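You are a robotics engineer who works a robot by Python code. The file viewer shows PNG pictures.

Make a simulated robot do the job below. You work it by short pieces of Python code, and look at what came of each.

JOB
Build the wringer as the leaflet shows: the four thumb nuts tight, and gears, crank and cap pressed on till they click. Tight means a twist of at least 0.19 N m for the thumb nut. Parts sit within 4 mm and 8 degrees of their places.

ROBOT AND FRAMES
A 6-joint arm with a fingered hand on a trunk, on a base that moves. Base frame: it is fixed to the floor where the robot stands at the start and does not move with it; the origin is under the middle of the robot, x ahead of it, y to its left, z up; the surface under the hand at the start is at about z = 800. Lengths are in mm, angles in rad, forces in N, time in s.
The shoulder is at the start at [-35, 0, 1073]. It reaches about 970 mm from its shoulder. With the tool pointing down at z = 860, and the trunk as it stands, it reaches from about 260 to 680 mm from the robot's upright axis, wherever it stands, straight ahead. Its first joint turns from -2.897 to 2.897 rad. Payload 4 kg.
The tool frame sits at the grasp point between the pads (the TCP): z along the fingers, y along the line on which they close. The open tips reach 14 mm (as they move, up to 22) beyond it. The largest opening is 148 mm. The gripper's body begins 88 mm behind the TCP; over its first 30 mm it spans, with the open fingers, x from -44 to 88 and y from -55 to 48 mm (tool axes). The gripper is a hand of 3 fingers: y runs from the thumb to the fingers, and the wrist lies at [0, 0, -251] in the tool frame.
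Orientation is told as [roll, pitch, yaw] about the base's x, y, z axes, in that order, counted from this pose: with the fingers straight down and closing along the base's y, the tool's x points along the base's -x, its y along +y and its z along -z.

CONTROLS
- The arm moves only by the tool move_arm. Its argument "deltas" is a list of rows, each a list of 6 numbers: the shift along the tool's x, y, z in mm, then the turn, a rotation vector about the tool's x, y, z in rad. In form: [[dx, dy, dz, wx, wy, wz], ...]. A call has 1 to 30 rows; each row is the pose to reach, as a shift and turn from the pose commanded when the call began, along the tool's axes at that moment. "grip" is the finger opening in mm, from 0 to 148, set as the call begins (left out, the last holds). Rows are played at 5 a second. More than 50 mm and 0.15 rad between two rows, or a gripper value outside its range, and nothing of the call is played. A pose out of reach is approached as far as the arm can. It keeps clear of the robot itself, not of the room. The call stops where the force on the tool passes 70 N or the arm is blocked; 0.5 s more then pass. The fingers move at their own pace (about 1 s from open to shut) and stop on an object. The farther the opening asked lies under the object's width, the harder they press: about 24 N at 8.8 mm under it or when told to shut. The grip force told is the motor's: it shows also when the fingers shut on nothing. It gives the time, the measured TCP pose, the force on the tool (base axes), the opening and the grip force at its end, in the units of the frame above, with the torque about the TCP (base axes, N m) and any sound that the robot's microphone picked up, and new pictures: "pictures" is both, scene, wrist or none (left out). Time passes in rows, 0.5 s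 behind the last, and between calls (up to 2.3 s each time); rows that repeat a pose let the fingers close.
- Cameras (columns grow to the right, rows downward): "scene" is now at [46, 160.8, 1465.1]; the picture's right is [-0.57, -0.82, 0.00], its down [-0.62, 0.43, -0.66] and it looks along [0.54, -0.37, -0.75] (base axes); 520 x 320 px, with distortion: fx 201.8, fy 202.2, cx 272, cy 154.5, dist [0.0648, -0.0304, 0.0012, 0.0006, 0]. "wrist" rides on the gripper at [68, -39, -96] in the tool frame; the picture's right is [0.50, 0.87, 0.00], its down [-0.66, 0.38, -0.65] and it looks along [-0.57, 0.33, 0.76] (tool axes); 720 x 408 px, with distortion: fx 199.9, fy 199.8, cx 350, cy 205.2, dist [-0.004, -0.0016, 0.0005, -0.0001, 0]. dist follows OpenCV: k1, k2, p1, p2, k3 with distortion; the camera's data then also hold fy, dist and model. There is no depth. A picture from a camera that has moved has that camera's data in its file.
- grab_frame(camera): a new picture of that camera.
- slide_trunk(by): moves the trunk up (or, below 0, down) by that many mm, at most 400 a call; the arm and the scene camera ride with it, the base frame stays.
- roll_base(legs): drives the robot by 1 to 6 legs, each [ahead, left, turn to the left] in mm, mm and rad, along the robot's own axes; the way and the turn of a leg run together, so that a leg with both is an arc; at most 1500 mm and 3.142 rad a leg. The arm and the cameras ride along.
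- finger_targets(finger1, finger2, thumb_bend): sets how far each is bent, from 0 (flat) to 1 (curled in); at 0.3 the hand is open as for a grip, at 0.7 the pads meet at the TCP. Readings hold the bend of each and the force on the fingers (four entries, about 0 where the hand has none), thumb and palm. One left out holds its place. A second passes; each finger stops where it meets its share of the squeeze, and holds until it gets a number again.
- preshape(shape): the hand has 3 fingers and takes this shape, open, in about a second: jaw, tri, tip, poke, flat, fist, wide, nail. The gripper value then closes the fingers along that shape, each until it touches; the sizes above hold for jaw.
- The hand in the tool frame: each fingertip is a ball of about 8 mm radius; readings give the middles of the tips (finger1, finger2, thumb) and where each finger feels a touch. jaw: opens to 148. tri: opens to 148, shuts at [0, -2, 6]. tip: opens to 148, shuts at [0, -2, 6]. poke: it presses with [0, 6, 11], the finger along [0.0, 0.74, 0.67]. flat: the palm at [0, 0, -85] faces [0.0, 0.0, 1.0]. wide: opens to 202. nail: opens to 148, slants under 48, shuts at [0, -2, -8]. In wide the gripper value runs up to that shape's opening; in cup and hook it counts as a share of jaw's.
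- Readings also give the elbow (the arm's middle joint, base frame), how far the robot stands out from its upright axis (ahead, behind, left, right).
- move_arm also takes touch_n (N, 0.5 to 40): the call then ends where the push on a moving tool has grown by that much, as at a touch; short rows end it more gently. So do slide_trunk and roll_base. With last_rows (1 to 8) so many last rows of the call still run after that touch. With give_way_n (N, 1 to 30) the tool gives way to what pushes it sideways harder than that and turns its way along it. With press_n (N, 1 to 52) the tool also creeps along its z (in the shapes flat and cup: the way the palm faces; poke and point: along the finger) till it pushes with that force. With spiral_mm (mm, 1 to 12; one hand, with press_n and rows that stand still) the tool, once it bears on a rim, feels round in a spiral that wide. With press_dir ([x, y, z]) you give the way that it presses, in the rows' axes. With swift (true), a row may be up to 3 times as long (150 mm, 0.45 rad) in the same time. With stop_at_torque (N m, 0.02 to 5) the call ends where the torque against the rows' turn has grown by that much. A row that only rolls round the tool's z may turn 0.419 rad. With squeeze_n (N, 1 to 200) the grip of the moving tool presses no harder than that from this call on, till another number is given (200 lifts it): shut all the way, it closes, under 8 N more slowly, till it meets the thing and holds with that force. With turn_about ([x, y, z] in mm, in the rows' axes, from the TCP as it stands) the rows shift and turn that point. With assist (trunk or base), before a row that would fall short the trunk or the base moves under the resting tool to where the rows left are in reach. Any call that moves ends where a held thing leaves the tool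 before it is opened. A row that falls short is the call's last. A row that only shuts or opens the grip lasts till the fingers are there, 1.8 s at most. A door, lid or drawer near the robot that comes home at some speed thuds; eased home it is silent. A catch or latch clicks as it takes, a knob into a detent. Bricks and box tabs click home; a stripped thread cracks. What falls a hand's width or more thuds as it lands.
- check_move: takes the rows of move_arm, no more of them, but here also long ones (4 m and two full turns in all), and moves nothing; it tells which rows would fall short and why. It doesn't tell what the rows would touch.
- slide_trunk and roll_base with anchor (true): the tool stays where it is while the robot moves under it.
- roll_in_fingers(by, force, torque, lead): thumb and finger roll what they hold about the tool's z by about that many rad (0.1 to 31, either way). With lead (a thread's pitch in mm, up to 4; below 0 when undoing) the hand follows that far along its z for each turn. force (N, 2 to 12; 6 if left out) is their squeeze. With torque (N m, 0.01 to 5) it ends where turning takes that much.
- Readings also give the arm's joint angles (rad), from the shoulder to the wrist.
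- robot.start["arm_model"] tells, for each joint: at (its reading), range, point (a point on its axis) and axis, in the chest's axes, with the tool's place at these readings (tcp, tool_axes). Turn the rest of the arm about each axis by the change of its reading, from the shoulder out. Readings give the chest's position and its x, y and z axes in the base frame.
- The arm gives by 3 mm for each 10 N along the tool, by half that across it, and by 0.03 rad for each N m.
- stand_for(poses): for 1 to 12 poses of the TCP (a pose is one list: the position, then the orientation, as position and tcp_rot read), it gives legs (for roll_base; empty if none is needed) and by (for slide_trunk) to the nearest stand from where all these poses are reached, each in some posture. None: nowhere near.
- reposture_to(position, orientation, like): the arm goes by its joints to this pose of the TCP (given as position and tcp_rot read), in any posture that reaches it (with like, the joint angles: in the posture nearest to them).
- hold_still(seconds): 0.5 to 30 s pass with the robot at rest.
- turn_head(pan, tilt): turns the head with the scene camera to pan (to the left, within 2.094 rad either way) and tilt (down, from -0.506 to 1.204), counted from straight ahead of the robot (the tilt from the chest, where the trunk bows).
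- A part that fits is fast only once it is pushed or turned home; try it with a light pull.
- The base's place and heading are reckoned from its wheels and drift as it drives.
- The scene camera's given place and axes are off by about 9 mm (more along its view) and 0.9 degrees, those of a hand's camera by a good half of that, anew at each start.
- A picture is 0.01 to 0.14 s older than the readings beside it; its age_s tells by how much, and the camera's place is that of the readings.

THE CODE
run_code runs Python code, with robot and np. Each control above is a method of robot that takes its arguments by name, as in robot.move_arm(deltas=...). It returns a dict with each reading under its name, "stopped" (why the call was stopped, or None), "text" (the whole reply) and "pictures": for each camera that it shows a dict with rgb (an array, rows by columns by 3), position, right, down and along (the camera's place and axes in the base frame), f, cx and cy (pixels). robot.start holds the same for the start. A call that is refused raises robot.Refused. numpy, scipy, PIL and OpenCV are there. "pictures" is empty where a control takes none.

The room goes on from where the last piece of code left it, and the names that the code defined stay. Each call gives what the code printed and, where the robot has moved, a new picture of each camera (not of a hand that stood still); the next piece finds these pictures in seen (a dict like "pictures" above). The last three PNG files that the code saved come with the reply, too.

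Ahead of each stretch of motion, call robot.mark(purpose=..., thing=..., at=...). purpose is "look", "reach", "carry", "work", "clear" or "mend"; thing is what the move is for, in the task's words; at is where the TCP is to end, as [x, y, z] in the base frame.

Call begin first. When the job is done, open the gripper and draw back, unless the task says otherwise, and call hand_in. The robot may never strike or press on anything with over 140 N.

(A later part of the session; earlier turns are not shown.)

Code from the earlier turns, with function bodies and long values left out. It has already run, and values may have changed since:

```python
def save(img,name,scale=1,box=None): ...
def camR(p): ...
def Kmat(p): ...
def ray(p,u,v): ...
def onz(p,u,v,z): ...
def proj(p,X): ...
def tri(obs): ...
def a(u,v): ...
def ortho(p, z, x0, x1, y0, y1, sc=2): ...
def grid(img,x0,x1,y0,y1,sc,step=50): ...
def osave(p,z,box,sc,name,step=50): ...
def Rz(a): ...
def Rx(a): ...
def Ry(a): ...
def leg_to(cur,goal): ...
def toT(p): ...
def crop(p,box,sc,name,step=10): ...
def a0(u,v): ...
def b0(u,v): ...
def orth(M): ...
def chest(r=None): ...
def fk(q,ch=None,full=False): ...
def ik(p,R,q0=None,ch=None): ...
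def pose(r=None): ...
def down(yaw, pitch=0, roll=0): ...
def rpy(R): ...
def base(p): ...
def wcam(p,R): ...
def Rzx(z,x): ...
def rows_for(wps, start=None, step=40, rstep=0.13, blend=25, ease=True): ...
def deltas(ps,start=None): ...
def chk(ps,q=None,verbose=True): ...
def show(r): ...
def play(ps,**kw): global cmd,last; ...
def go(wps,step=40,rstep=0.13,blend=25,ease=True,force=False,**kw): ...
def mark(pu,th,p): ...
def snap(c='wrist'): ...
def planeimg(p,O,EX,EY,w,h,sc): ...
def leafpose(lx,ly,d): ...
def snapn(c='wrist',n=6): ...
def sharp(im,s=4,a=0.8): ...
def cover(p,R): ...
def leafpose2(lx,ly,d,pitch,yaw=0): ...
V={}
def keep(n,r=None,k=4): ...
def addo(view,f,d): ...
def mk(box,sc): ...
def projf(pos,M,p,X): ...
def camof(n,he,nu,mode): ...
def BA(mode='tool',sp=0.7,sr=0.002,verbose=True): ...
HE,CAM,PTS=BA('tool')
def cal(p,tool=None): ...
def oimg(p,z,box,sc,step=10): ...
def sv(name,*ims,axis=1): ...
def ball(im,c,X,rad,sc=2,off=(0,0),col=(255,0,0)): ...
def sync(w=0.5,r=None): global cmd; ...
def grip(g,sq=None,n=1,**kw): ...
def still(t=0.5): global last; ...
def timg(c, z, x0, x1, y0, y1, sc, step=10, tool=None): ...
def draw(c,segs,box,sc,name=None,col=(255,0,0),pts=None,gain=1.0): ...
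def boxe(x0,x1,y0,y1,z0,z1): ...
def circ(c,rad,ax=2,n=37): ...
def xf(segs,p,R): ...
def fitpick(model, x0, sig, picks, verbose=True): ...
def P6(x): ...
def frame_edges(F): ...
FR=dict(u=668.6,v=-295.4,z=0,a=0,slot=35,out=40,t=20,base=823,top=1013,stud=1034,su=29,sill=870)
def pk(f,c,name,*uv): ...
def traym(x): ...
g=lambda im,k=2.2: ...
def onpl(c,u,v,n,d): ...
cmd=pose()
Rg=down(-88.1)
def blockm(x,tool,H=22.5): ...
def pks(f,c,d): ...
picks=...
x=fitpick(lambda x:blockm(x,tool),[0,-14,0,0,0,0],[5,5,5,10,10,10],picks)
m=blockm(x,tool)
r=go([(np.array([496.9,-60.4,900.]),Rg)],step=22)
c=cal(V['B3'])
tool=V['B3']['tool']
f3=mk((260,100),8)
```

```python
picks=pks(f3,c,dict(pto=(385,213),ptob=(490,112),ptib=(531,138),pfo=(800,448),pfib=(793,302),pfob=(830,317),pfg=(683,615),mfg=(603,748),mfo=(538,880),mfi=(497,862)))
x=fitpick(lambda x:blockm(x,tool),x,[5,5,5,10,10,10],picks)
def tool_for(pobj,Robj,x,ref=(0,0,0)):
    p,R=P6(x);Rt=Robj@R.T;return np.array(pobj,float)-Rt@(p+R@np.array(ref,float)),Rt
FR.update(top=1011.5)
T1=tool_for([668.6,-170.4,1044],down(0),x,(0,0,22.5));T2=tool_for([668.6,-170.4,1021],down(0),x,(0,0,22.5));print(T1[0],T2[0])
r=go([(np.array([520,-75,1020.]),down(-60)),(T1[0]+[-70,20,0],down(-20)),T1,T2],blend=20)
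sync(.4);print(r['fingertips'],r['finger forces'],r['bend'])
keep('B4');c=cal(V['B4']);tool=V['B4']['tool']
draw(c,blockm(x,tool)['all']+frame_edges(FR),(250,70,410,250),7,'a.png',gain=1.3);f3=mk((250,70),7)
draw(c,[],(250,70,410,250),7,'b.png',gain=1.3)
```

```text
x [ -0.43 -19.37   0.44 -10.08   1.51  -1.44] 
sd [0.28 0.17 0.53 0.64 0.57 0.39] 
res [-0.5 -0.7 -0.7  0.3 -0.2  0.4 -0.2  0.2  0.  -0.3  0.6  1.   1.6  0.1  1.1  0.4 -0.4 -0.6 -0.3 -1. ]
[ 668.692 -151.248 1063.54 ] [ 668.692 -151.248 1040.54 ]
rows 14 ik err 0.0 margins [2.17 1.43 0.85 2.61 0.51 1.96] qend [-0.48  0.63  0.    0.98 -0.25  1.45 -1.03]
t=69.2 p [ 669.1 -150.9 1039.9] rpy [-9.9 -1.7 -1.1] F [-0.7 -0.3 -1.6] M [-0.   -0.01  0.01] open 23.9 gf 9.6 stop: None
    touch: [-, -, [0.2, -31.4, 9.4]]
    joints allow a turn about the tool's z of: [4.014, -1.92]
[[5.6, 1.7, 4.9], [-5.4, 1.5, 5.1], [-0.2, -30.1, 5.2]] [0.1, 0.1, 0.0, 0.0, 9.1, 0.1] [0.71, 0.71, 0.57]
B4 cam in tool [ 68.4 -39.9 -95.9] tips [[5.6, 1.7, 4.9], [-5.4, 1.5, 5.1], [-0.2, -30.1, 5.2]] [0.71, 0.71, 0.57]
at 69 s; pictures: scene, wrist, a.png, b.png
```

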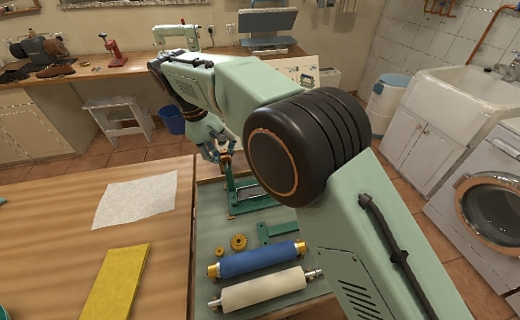

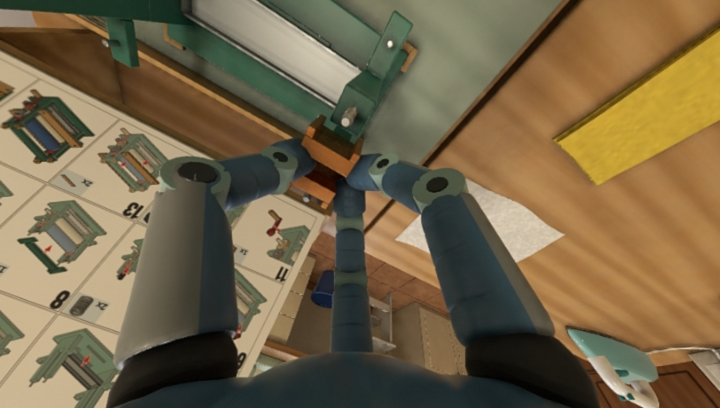

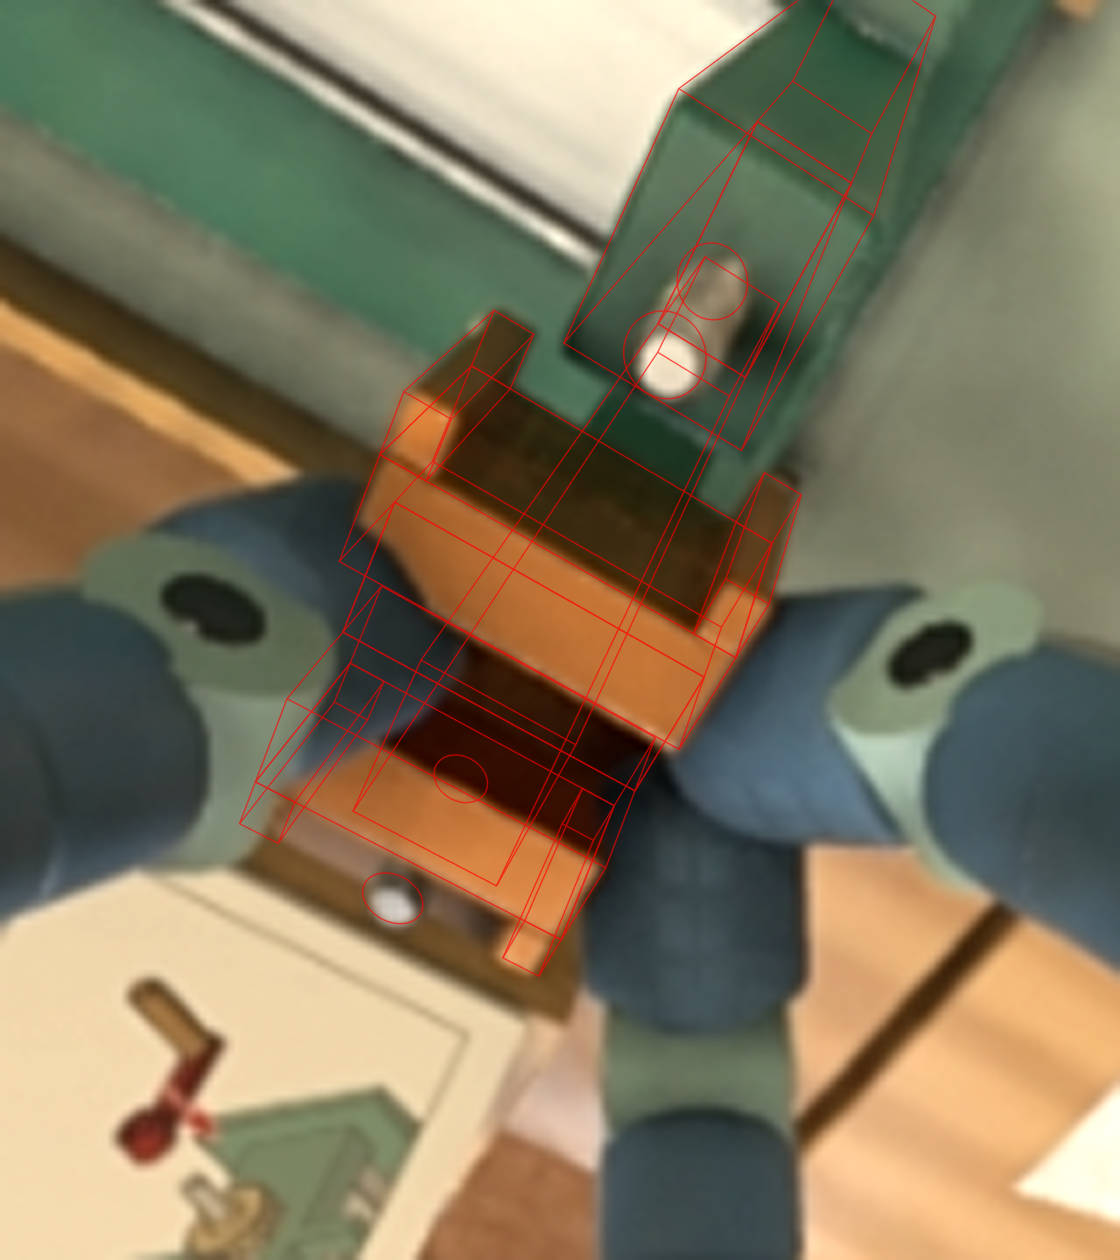

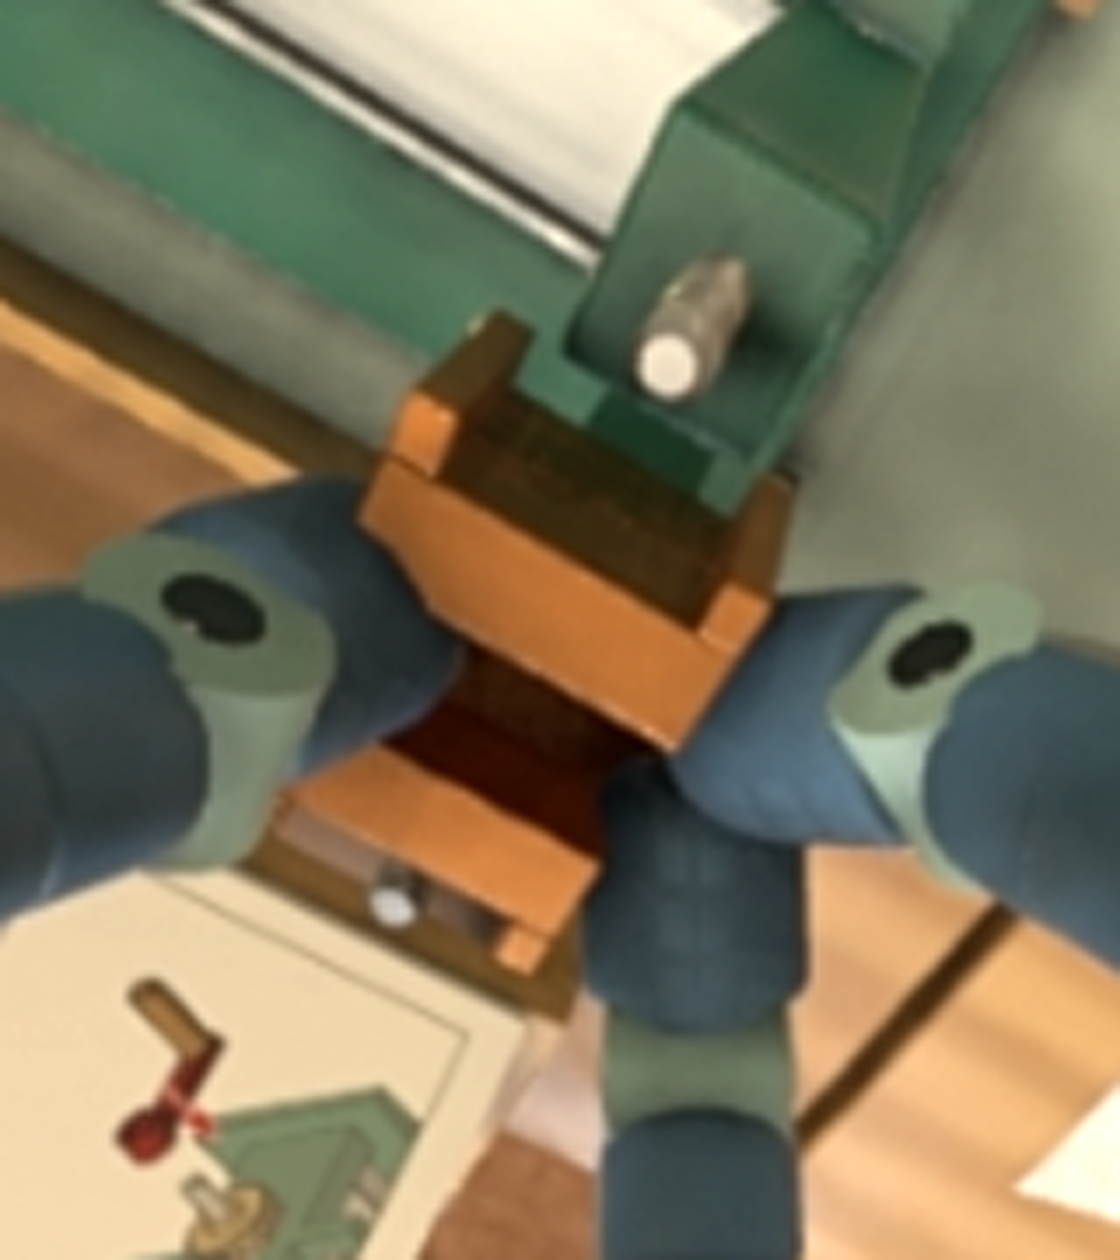

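```python
addo('B4',f3,dict(stFL=(667,364),stBL=(393,905)))
p=cmd[0]+[0.5,0,0]
mark('carry','bearing block',[p[0],p[1],950])
r=go([(p+[0,0,-4],cmd[1]),(np.array([p[0],p[1],950.]),cmd[1])],step=6,blend=2,ease=False,touch_n=4)
print(r['fingertips'],r['finger forces'],r['bend'])
keep('B5');c=cal(V['B5']);tool=V['B5']['tool'];S8=snapn('scene')
draw(c,blockm(x,tool)['all']+frame_edges(FR),(100,0,600,408),2.6,'a.png',gain=1.3)
draw(S8,[],(170,110,270,220),10,'b.png',gain=1.3)
```

```text
rows 16 ik err 0.0 margins [2.38 1.37 0.95 2.6  0.57 1.97] qend [-0.47  0.69  0.    1.13 -0.26  1.24 -0.99]
t=73.2 p [ 668.1 -151.4  951.3] rpy [-9.9 -1.7 -1.2] F [-0.8  0.2 -1.1] M [ 0.06 -0.01 -0.01] open 23.8 gf 10.2 stop: None
    touch: [-, -, [0.8, -31.8, 9.7]]
    joints allow a turn about the tool's z of: [4.014, -1.92]
[[7.3, 2.2, 4.7], [-5.4, 1.5, 5.1], [-0.2, -30.1, 5.2]] [0.0, 0.0, 0.0, 0.1, 9.8, 0.1] [0.71, 0.71, 0.57]
B5 cam in tool [ 68.7 -39.1 -92.6] tips [[7.3, 2.2, 4.7], [-5.4, 1.5, 5.1], [-0.2, -30.1, 5.2]] [0.71, 0.71, 0.57]
at 73 s; pictures: scene, wrist, a.png, b.png
```

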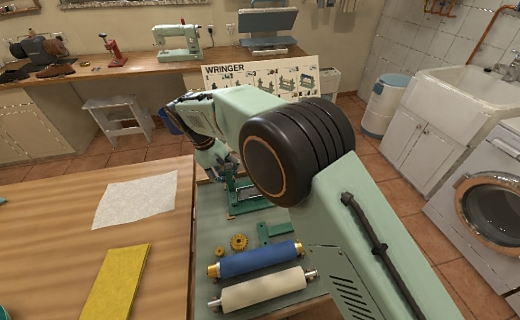

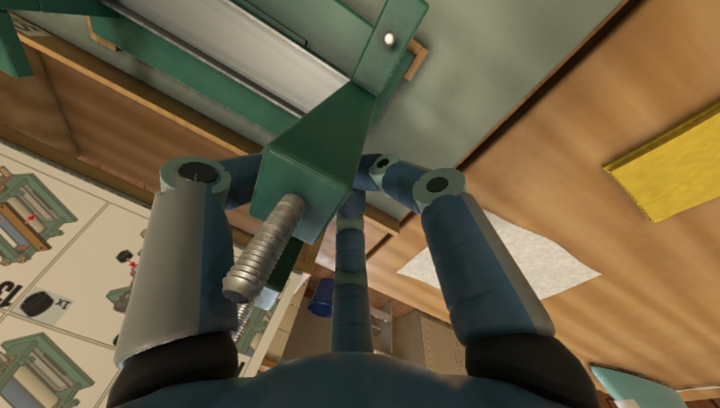

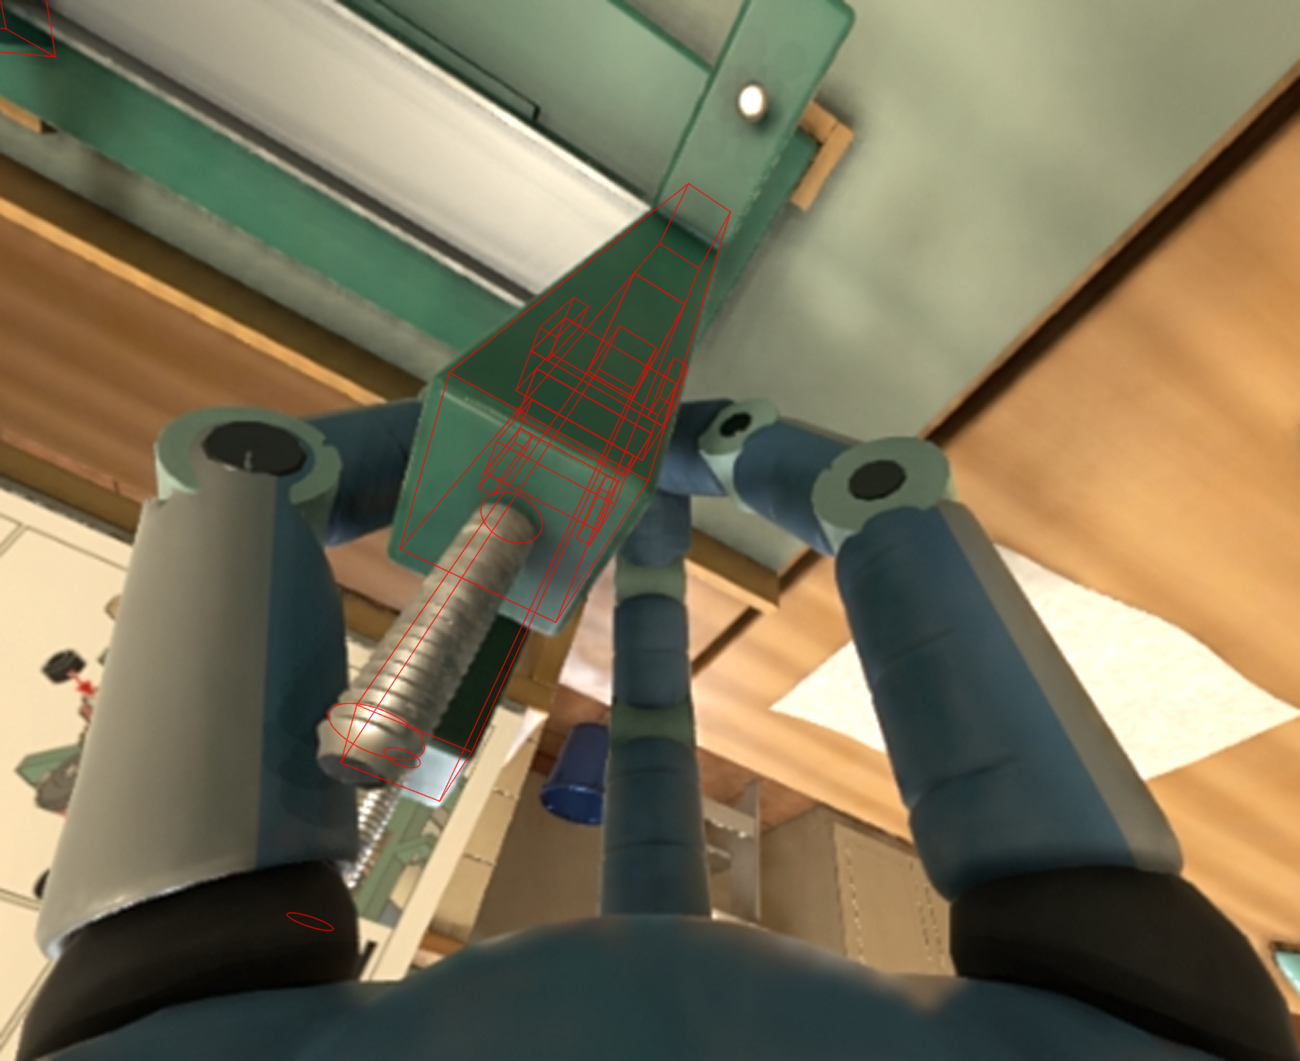

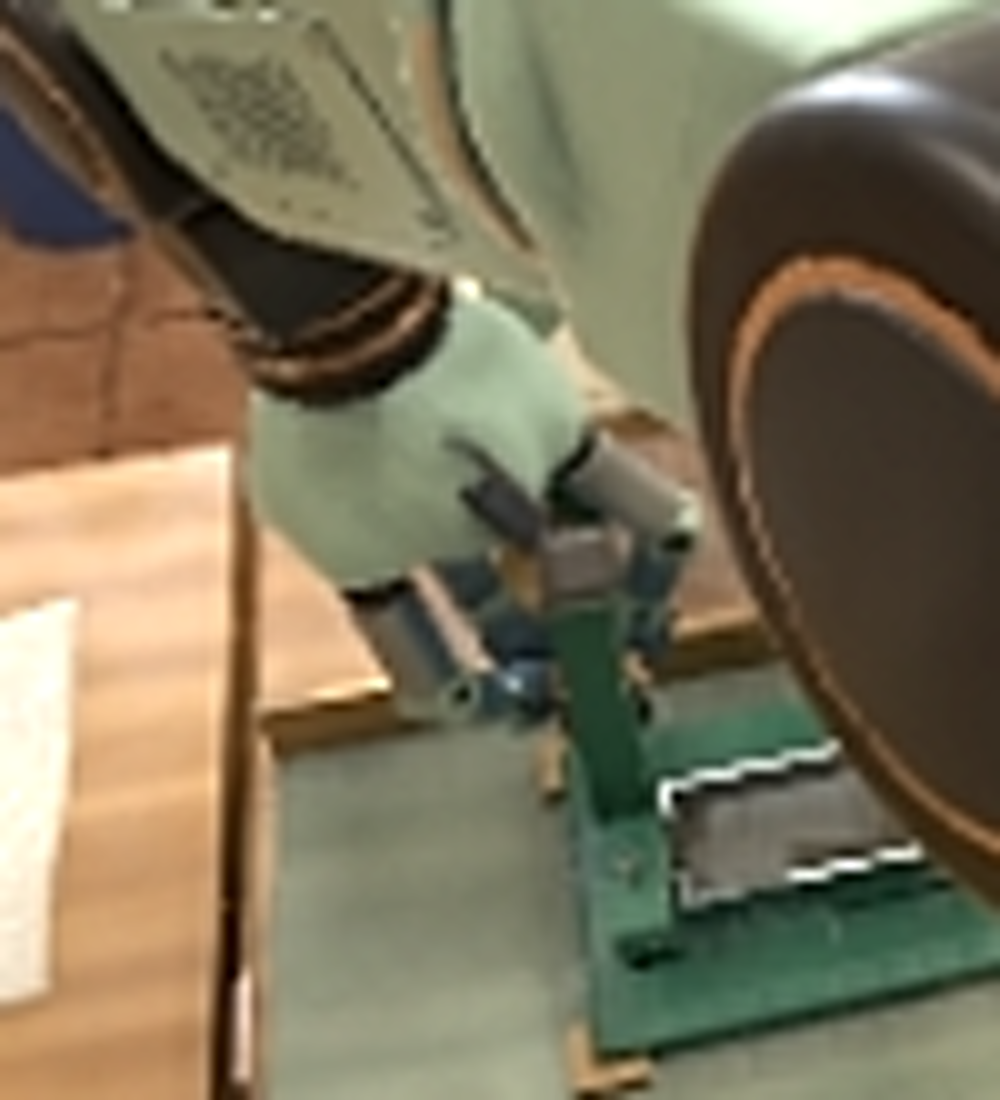

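```python
mark('clear','bearing block',[669,-151,1060])
r=play([cmd]*3,grip=60);print(r['fingertips'],r['finger forces'])
r=go([(cmd[0]+[0,0,108],cmd[1])],step=30)
keep('B6');c=cal(V['B6'])
bl=blockm([0,0,0,0,0,0],(np.array([668.6,-170.4,899.5]),down(0)))
draw(c,bl['all'],(300,40,430,200),8,'a.png',gain=1.6)
S8=snapn('scene');draw(CAM['S3']|{'rgb':S8['rgb']},[],(200,130,280,230),10,'b.png',gain=1.3)
```

```text
t=74.6 p [ 668.2 -151.3  951.3] rpy [-10.   -1.8  -1.2] F [ 0.8  0.8 -0.6] M [ 0.02  0.02 -0.01] open 58.8 gf 0.0 stop: None
    mean force: [0.02, 0.14, -0.57]
    joints allow a turn about the tool's z of: [4.014, -1.92]
[[32.0, 18.9, 5.6], [-33.4, 19.4, 5.7], [-0.5, -38.5, 5.6]] [0.0, 0.1, 0.1, 0.0, 0.1, 0.0]
rows 5 ik err 0.0 margins [2.38 1.39 0.89 2.61 0.51 1.96] qend [-0.49  0.63  0.    0.93 -0.25  1.5  -1.04]
t=76.1 p [ 669.7 -150.8 1058. ] rpy [-9.9 -1.7 -1.2] F [-0.1  0.1  0. ] M [ 0.02  0.02 -0.02] open 58.8 gf 0.1 stop: None
    joints allow a turn about the tool's z of: [4.014, -1.92]
B6 cam in tool [ 70.  -40.6 -95.3] tips [[32.6, 19.0, 5.3], [-33.4, 19.4, 5.7], [-0.5, -38.5, 5.6]] [0.54, 0.54, 0.54]
at 76 s; pictures: scene, wrist, a.png, b.png
```

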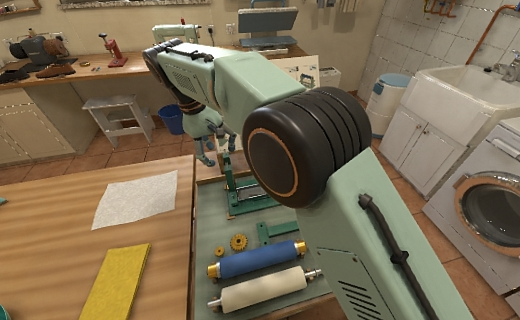

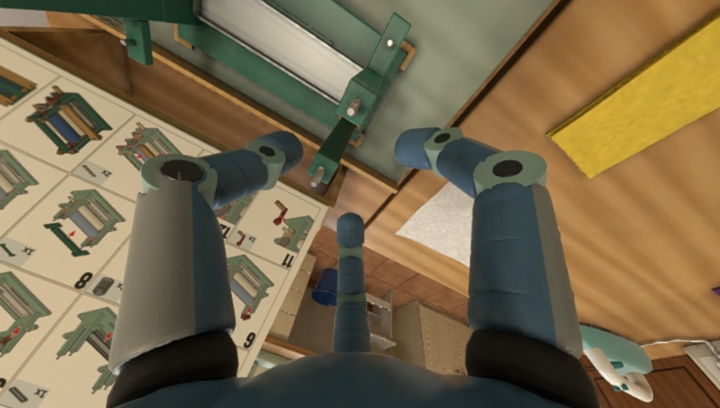

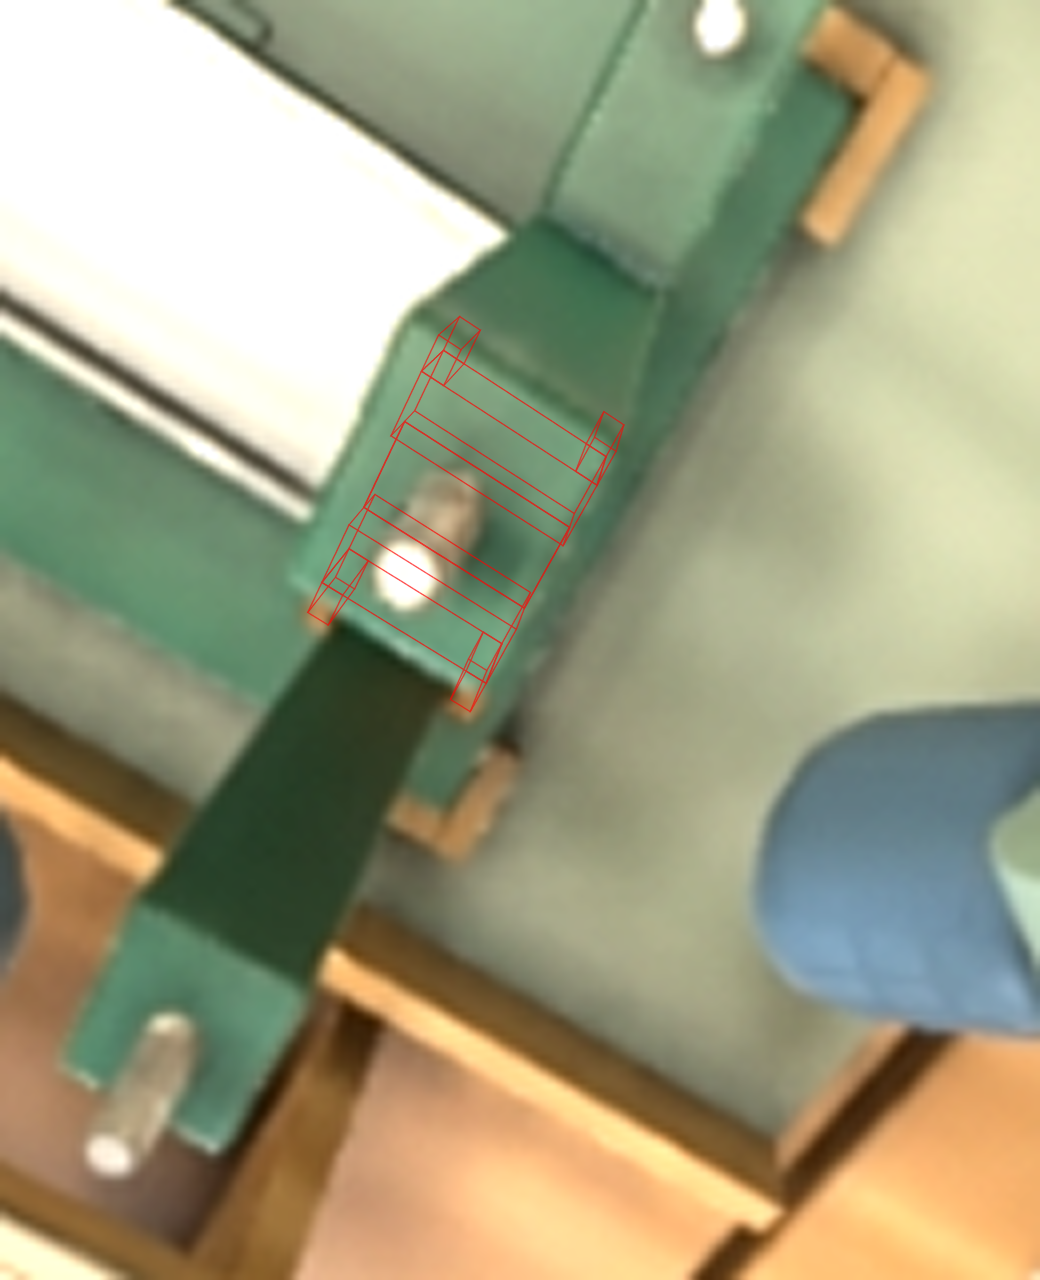

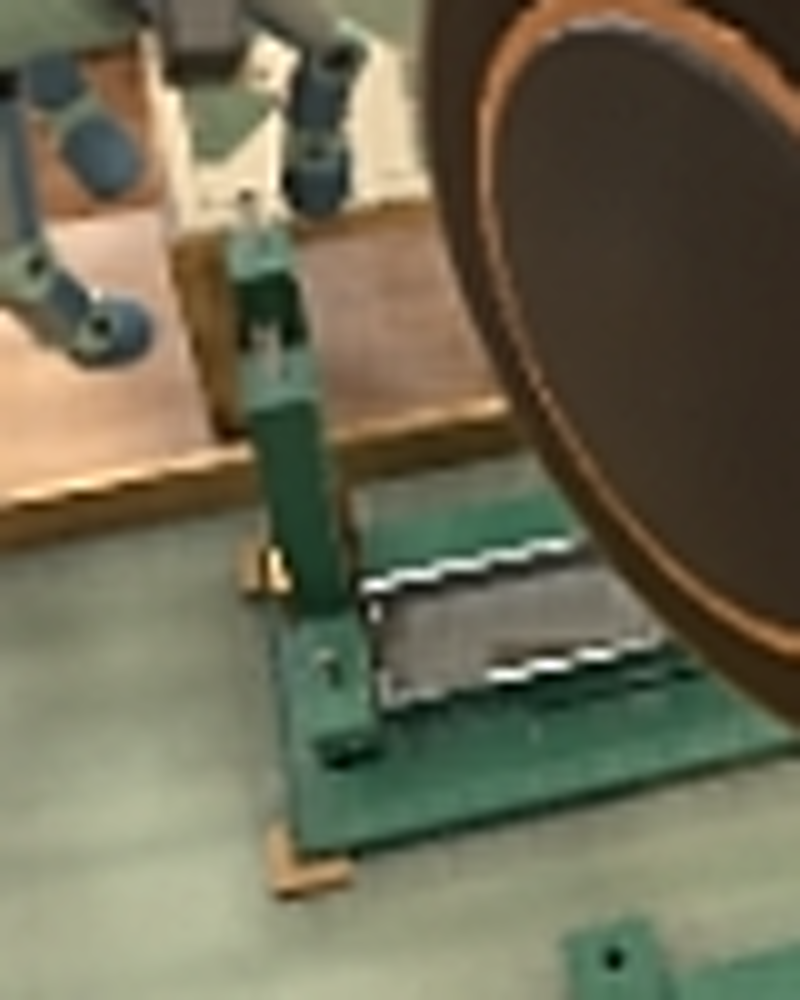

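```python
box=(440,680,-660,-480)
sv('a.png',oimg(CAM['W2'],834.5,box,4),oimg(CAM['A1'],834.5,box,4))
box=(290,790,-720,-380)
sv('b.png',oimg(CAM['S3'],821,box,2,10),oimg(cal(V['A6']),821,box,2,10))
print(CAM['W2']['position'],CAM['A1']['position'],cal(V['A6'])['position'],CAM['S3']['position'])
```

```text
[ 402.295 -347.44  1283.968] [ 615.515 -164.971 1179.214] [ 647.951 -235.309 1133.97 ] [ 203.687 -194.774 1449.211]
at 76 s; pictures: a.png, b.png
```

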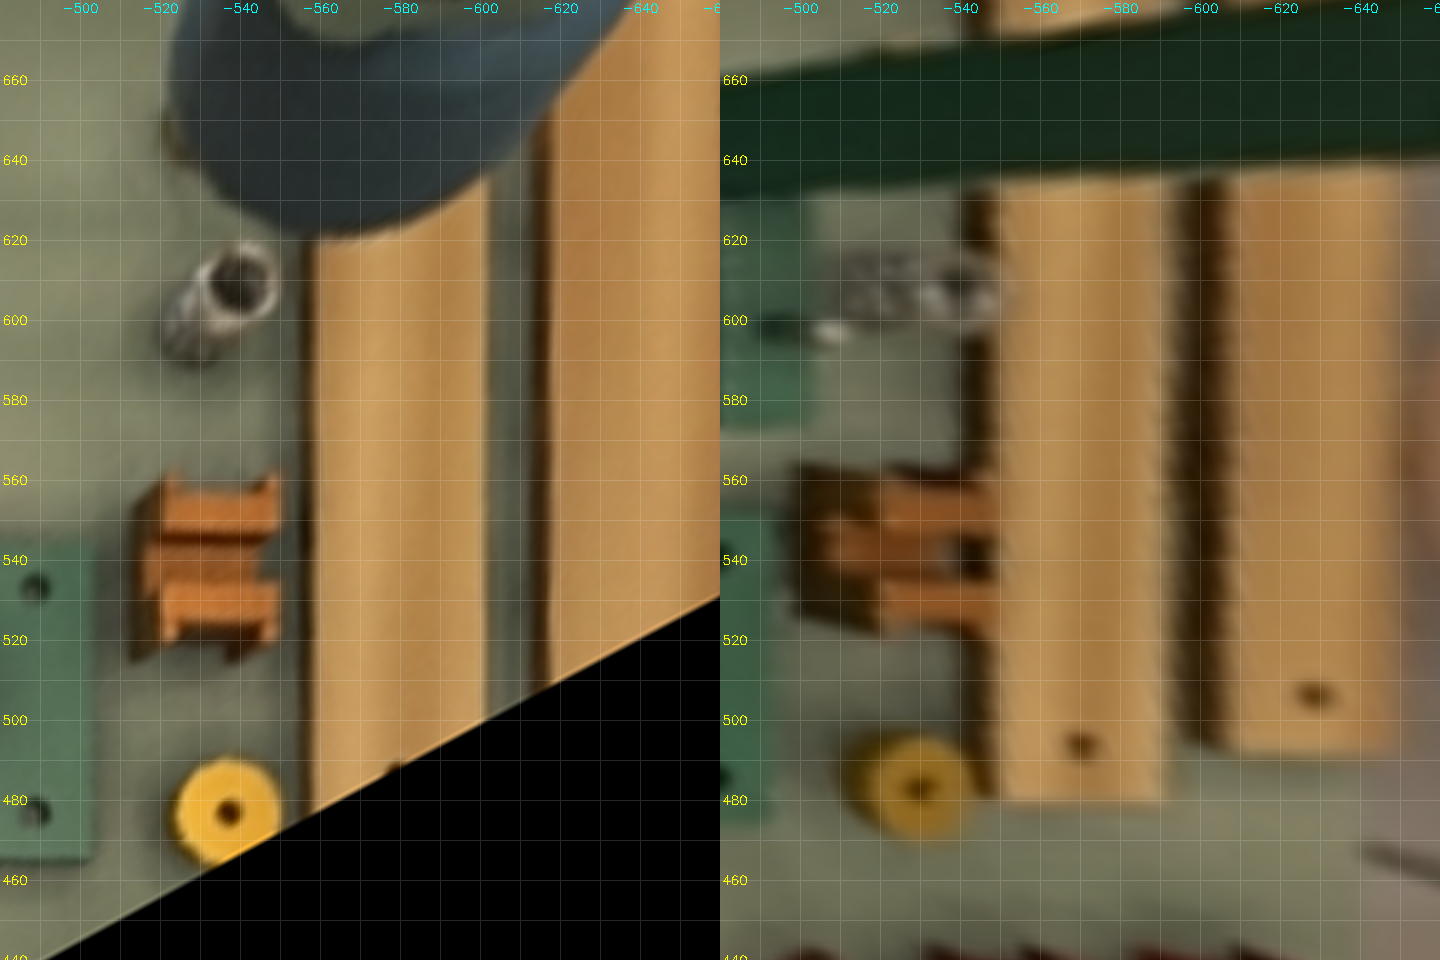

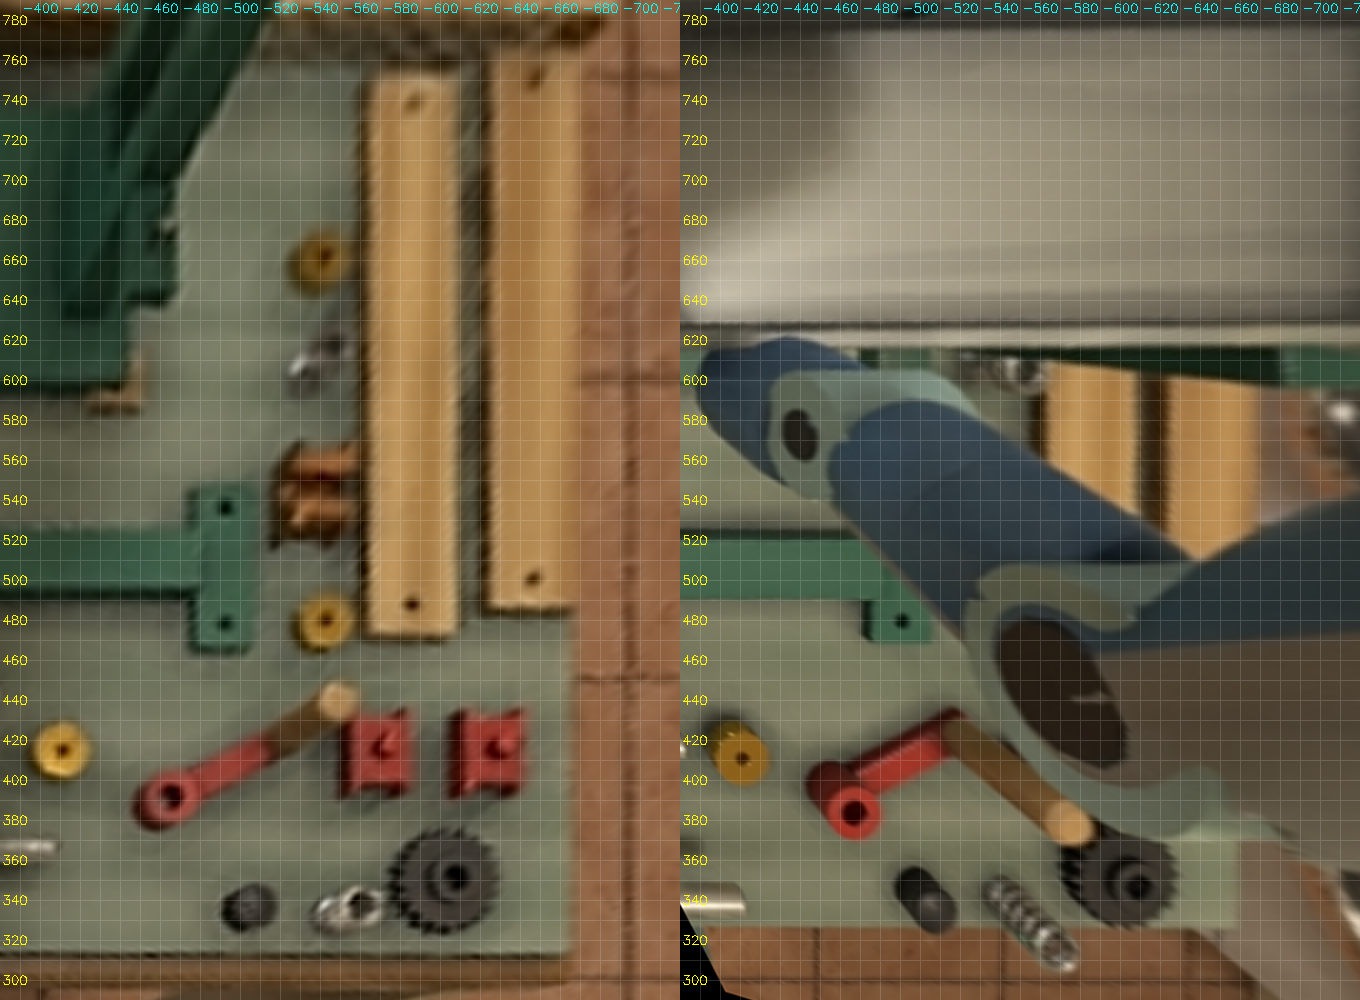

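```python
mark('reach','bearing block',[541,-521.3,834.5])
sync(.4)
Rg=down(-0.5)
r=go([(np.array([545,-330,1040.]),down(0)),(np.array([541,-515,940.]),Rg),(np.array([541,-521.3,872.]),Rg)],blend=50,step=45)
sync(.5)
keep('B7');c=cal(V['B7'])
sv('a.png',oimg(c,834.5,(480,680,-600,-470),6,5))
f3=crop(V['B7'],(220,0,480,260),5,'b.png')
```

```text
rows 13 ik err 0.0 margins [2.4  1.51 0.65 2.63 0.58 1.07] qend [ 0.3   0.4   0.    1.92  0.08  0.67 -1.93]
t=79.0 p [ 540.  -522.1  872. ] rpy [ 0.1 -0.2 -0.3] F [-0.4 -0.1 -0.8] M [ 0.03  0.   -0.02] open 58.9 gf 0.1 stop: None
    joints allow a turn about the tool's z of: [4.887, -1.047]
B7 cam in tool [ 69.7 -39.7 -95.3] tips [[32.6, 19.0, 5.3], [-33.4, 19.4, 5.7], [-0.5, -38.5, 5.6]] [0.54, 0.54, 0.54]
at 79 s; pictures: scene, wrist, a.png, b.png
```

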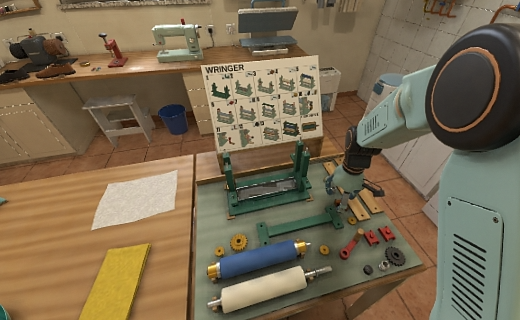

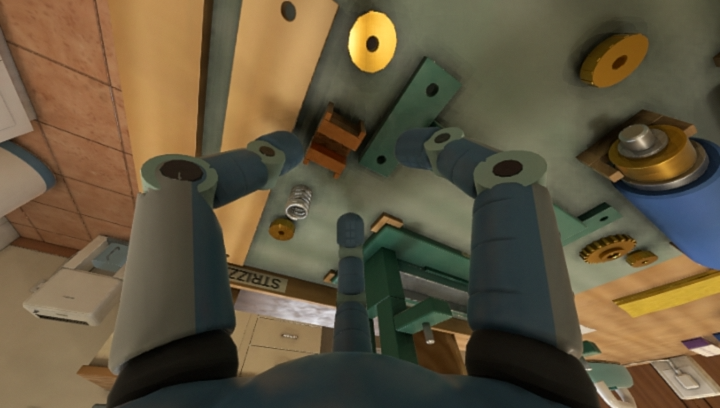

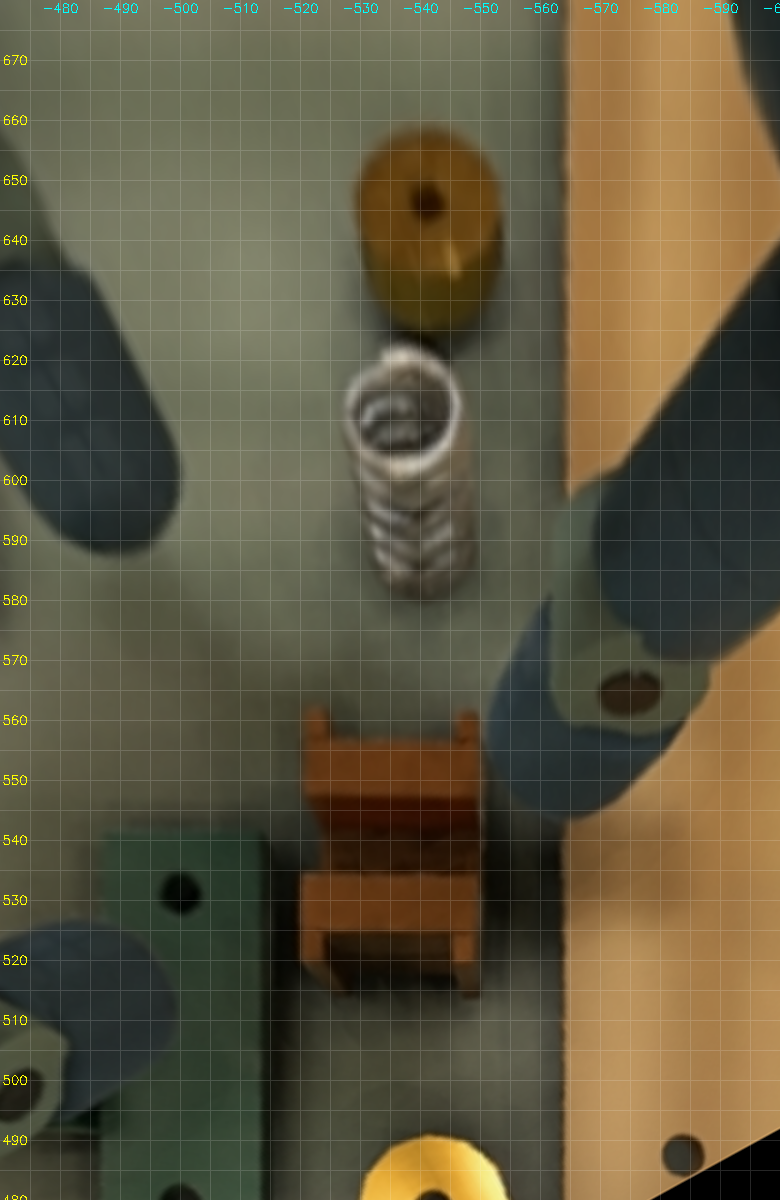

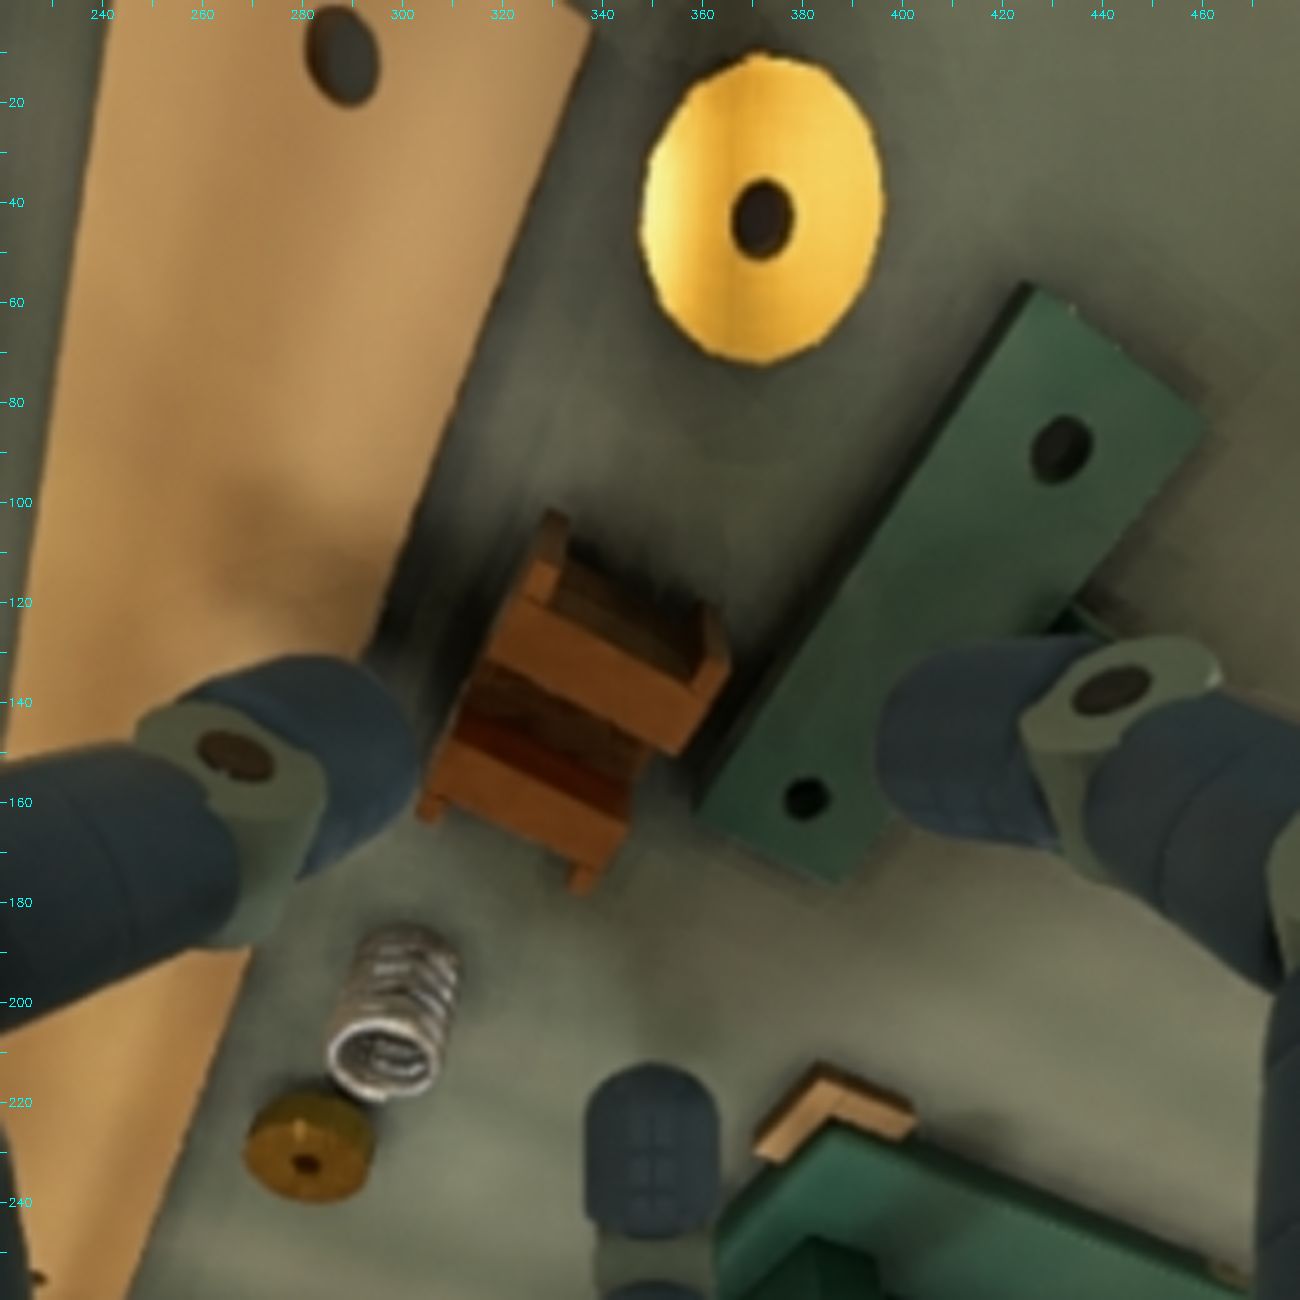

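```python
addo('B7',f3,dict(nut3=(762,219),bRN=(1061,449),bRF=(806,798),s1N=(342,55),nut4=(305,1163),spr1=(385,1060),s1F=(35,1278)))
addo('S3',mk((185,135),5.5),dict(nut4=(782,245),s1F=(791,161)))
Rg=down(-1.0)
r=go([(np.array([540.9,-520.8,850.]),Rg),(np.array([540.9,-520.8,835.]),Rg)],step=14)
r=grip(0,10,6)
mark('carry','bearing block',[668.6,-401,1040])
r=go([(np.array([540.9,-520.8,905.]),Rg)],step=25)
print(r['fingertips'],r['finger forces'],r['bend'])
keep('B8');c=cal(V['B8']);tool=V['B8']['tool']
draw(c,blockm(x,tool)['all'],(260,100,400,230),8,'a.png',gain=1.3);f3=mk((260,100),8)
draw(c,[],(260,100,400,230),8,'b.png',gain=1.3)
```

```text
rows 4 ik err 0.0 margins [2.56 1.59 0.64 2.77 1.35 1.07] qend [ 0.3   0.47  0.    1.93  0.09  0.59 -1.93]
t=80.2 p [ 540.6 -520.7  835.3] rpy [-0.1 -0.3 -0.8] F [-0.4 -0.7  0.6] M [0.03 0.03 0.02] open 58.9 gf 0.2 stop: None
    touch: [[33.2, 17.8, 15.2], -, -]
    joints allow a turn about the tool's z of: [4.887, -1.047]
t=83.3 p [ 540.6 -520.5  837.6] rpy [-0.1 -0.4 -0.9] F [0.1 0.4 3.4] M [-0.08  0.05 -0.01] open 23.8 gf 9.6 stop: None
    mean force: [0.01, 0.47, 1.16]
    touch: [-, -, [-1.5, -29.7, 9.4]]
    joints allow a turn about the tool's z of: [4.887, -1.047]
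   tips [[4.1, 4.9, 4.7], [-7.4, 3.8, 4.0], [0.1, -28.1, 4.8]] ff [0.0, 0.1, 0.1, 0.1, 11.1, 0.1] [0.71, 0.7, 0.58]
rows 4 ik err 0.0 margins [2.56 1.61 0.64 2.78 1.26 1.08] qend [ 0.31  0.33  0.    1.9   0.08  0.75 -1.92]
t=84.5 p [ 541.2 -521.5  905.9] rpy [-0.1 -0.4 -0.9] F [ 0.5  0.2 -1.4] M [0.05 0.02 0.01] open 23.0 gf 10.0 stop: None
    touch: [-, -, [0.8, -31.2, 9.5]]
    joints allow a turn about the tool's z of: [4.887, -1.047]
[[4.9, 3.6, 4.5], [-7.1, 3.1, 4.3], [0.3, -28.9, 5.9]] [0.0, 0.0, 0.0, 0.0, 11.4, 0.0] [0.71, 0.71, 0.58]
B8 cam in tool [ 68.9 -41.2 -95. ] tips [[4.9, 3.6, 4.5], [-7.1, 3.1, 4.3], [0.3, -28.9, 5.9]] [0.71, 0.71, 0.58]
at 85 s; pictures: scene, wrist, a.png, b.png
```

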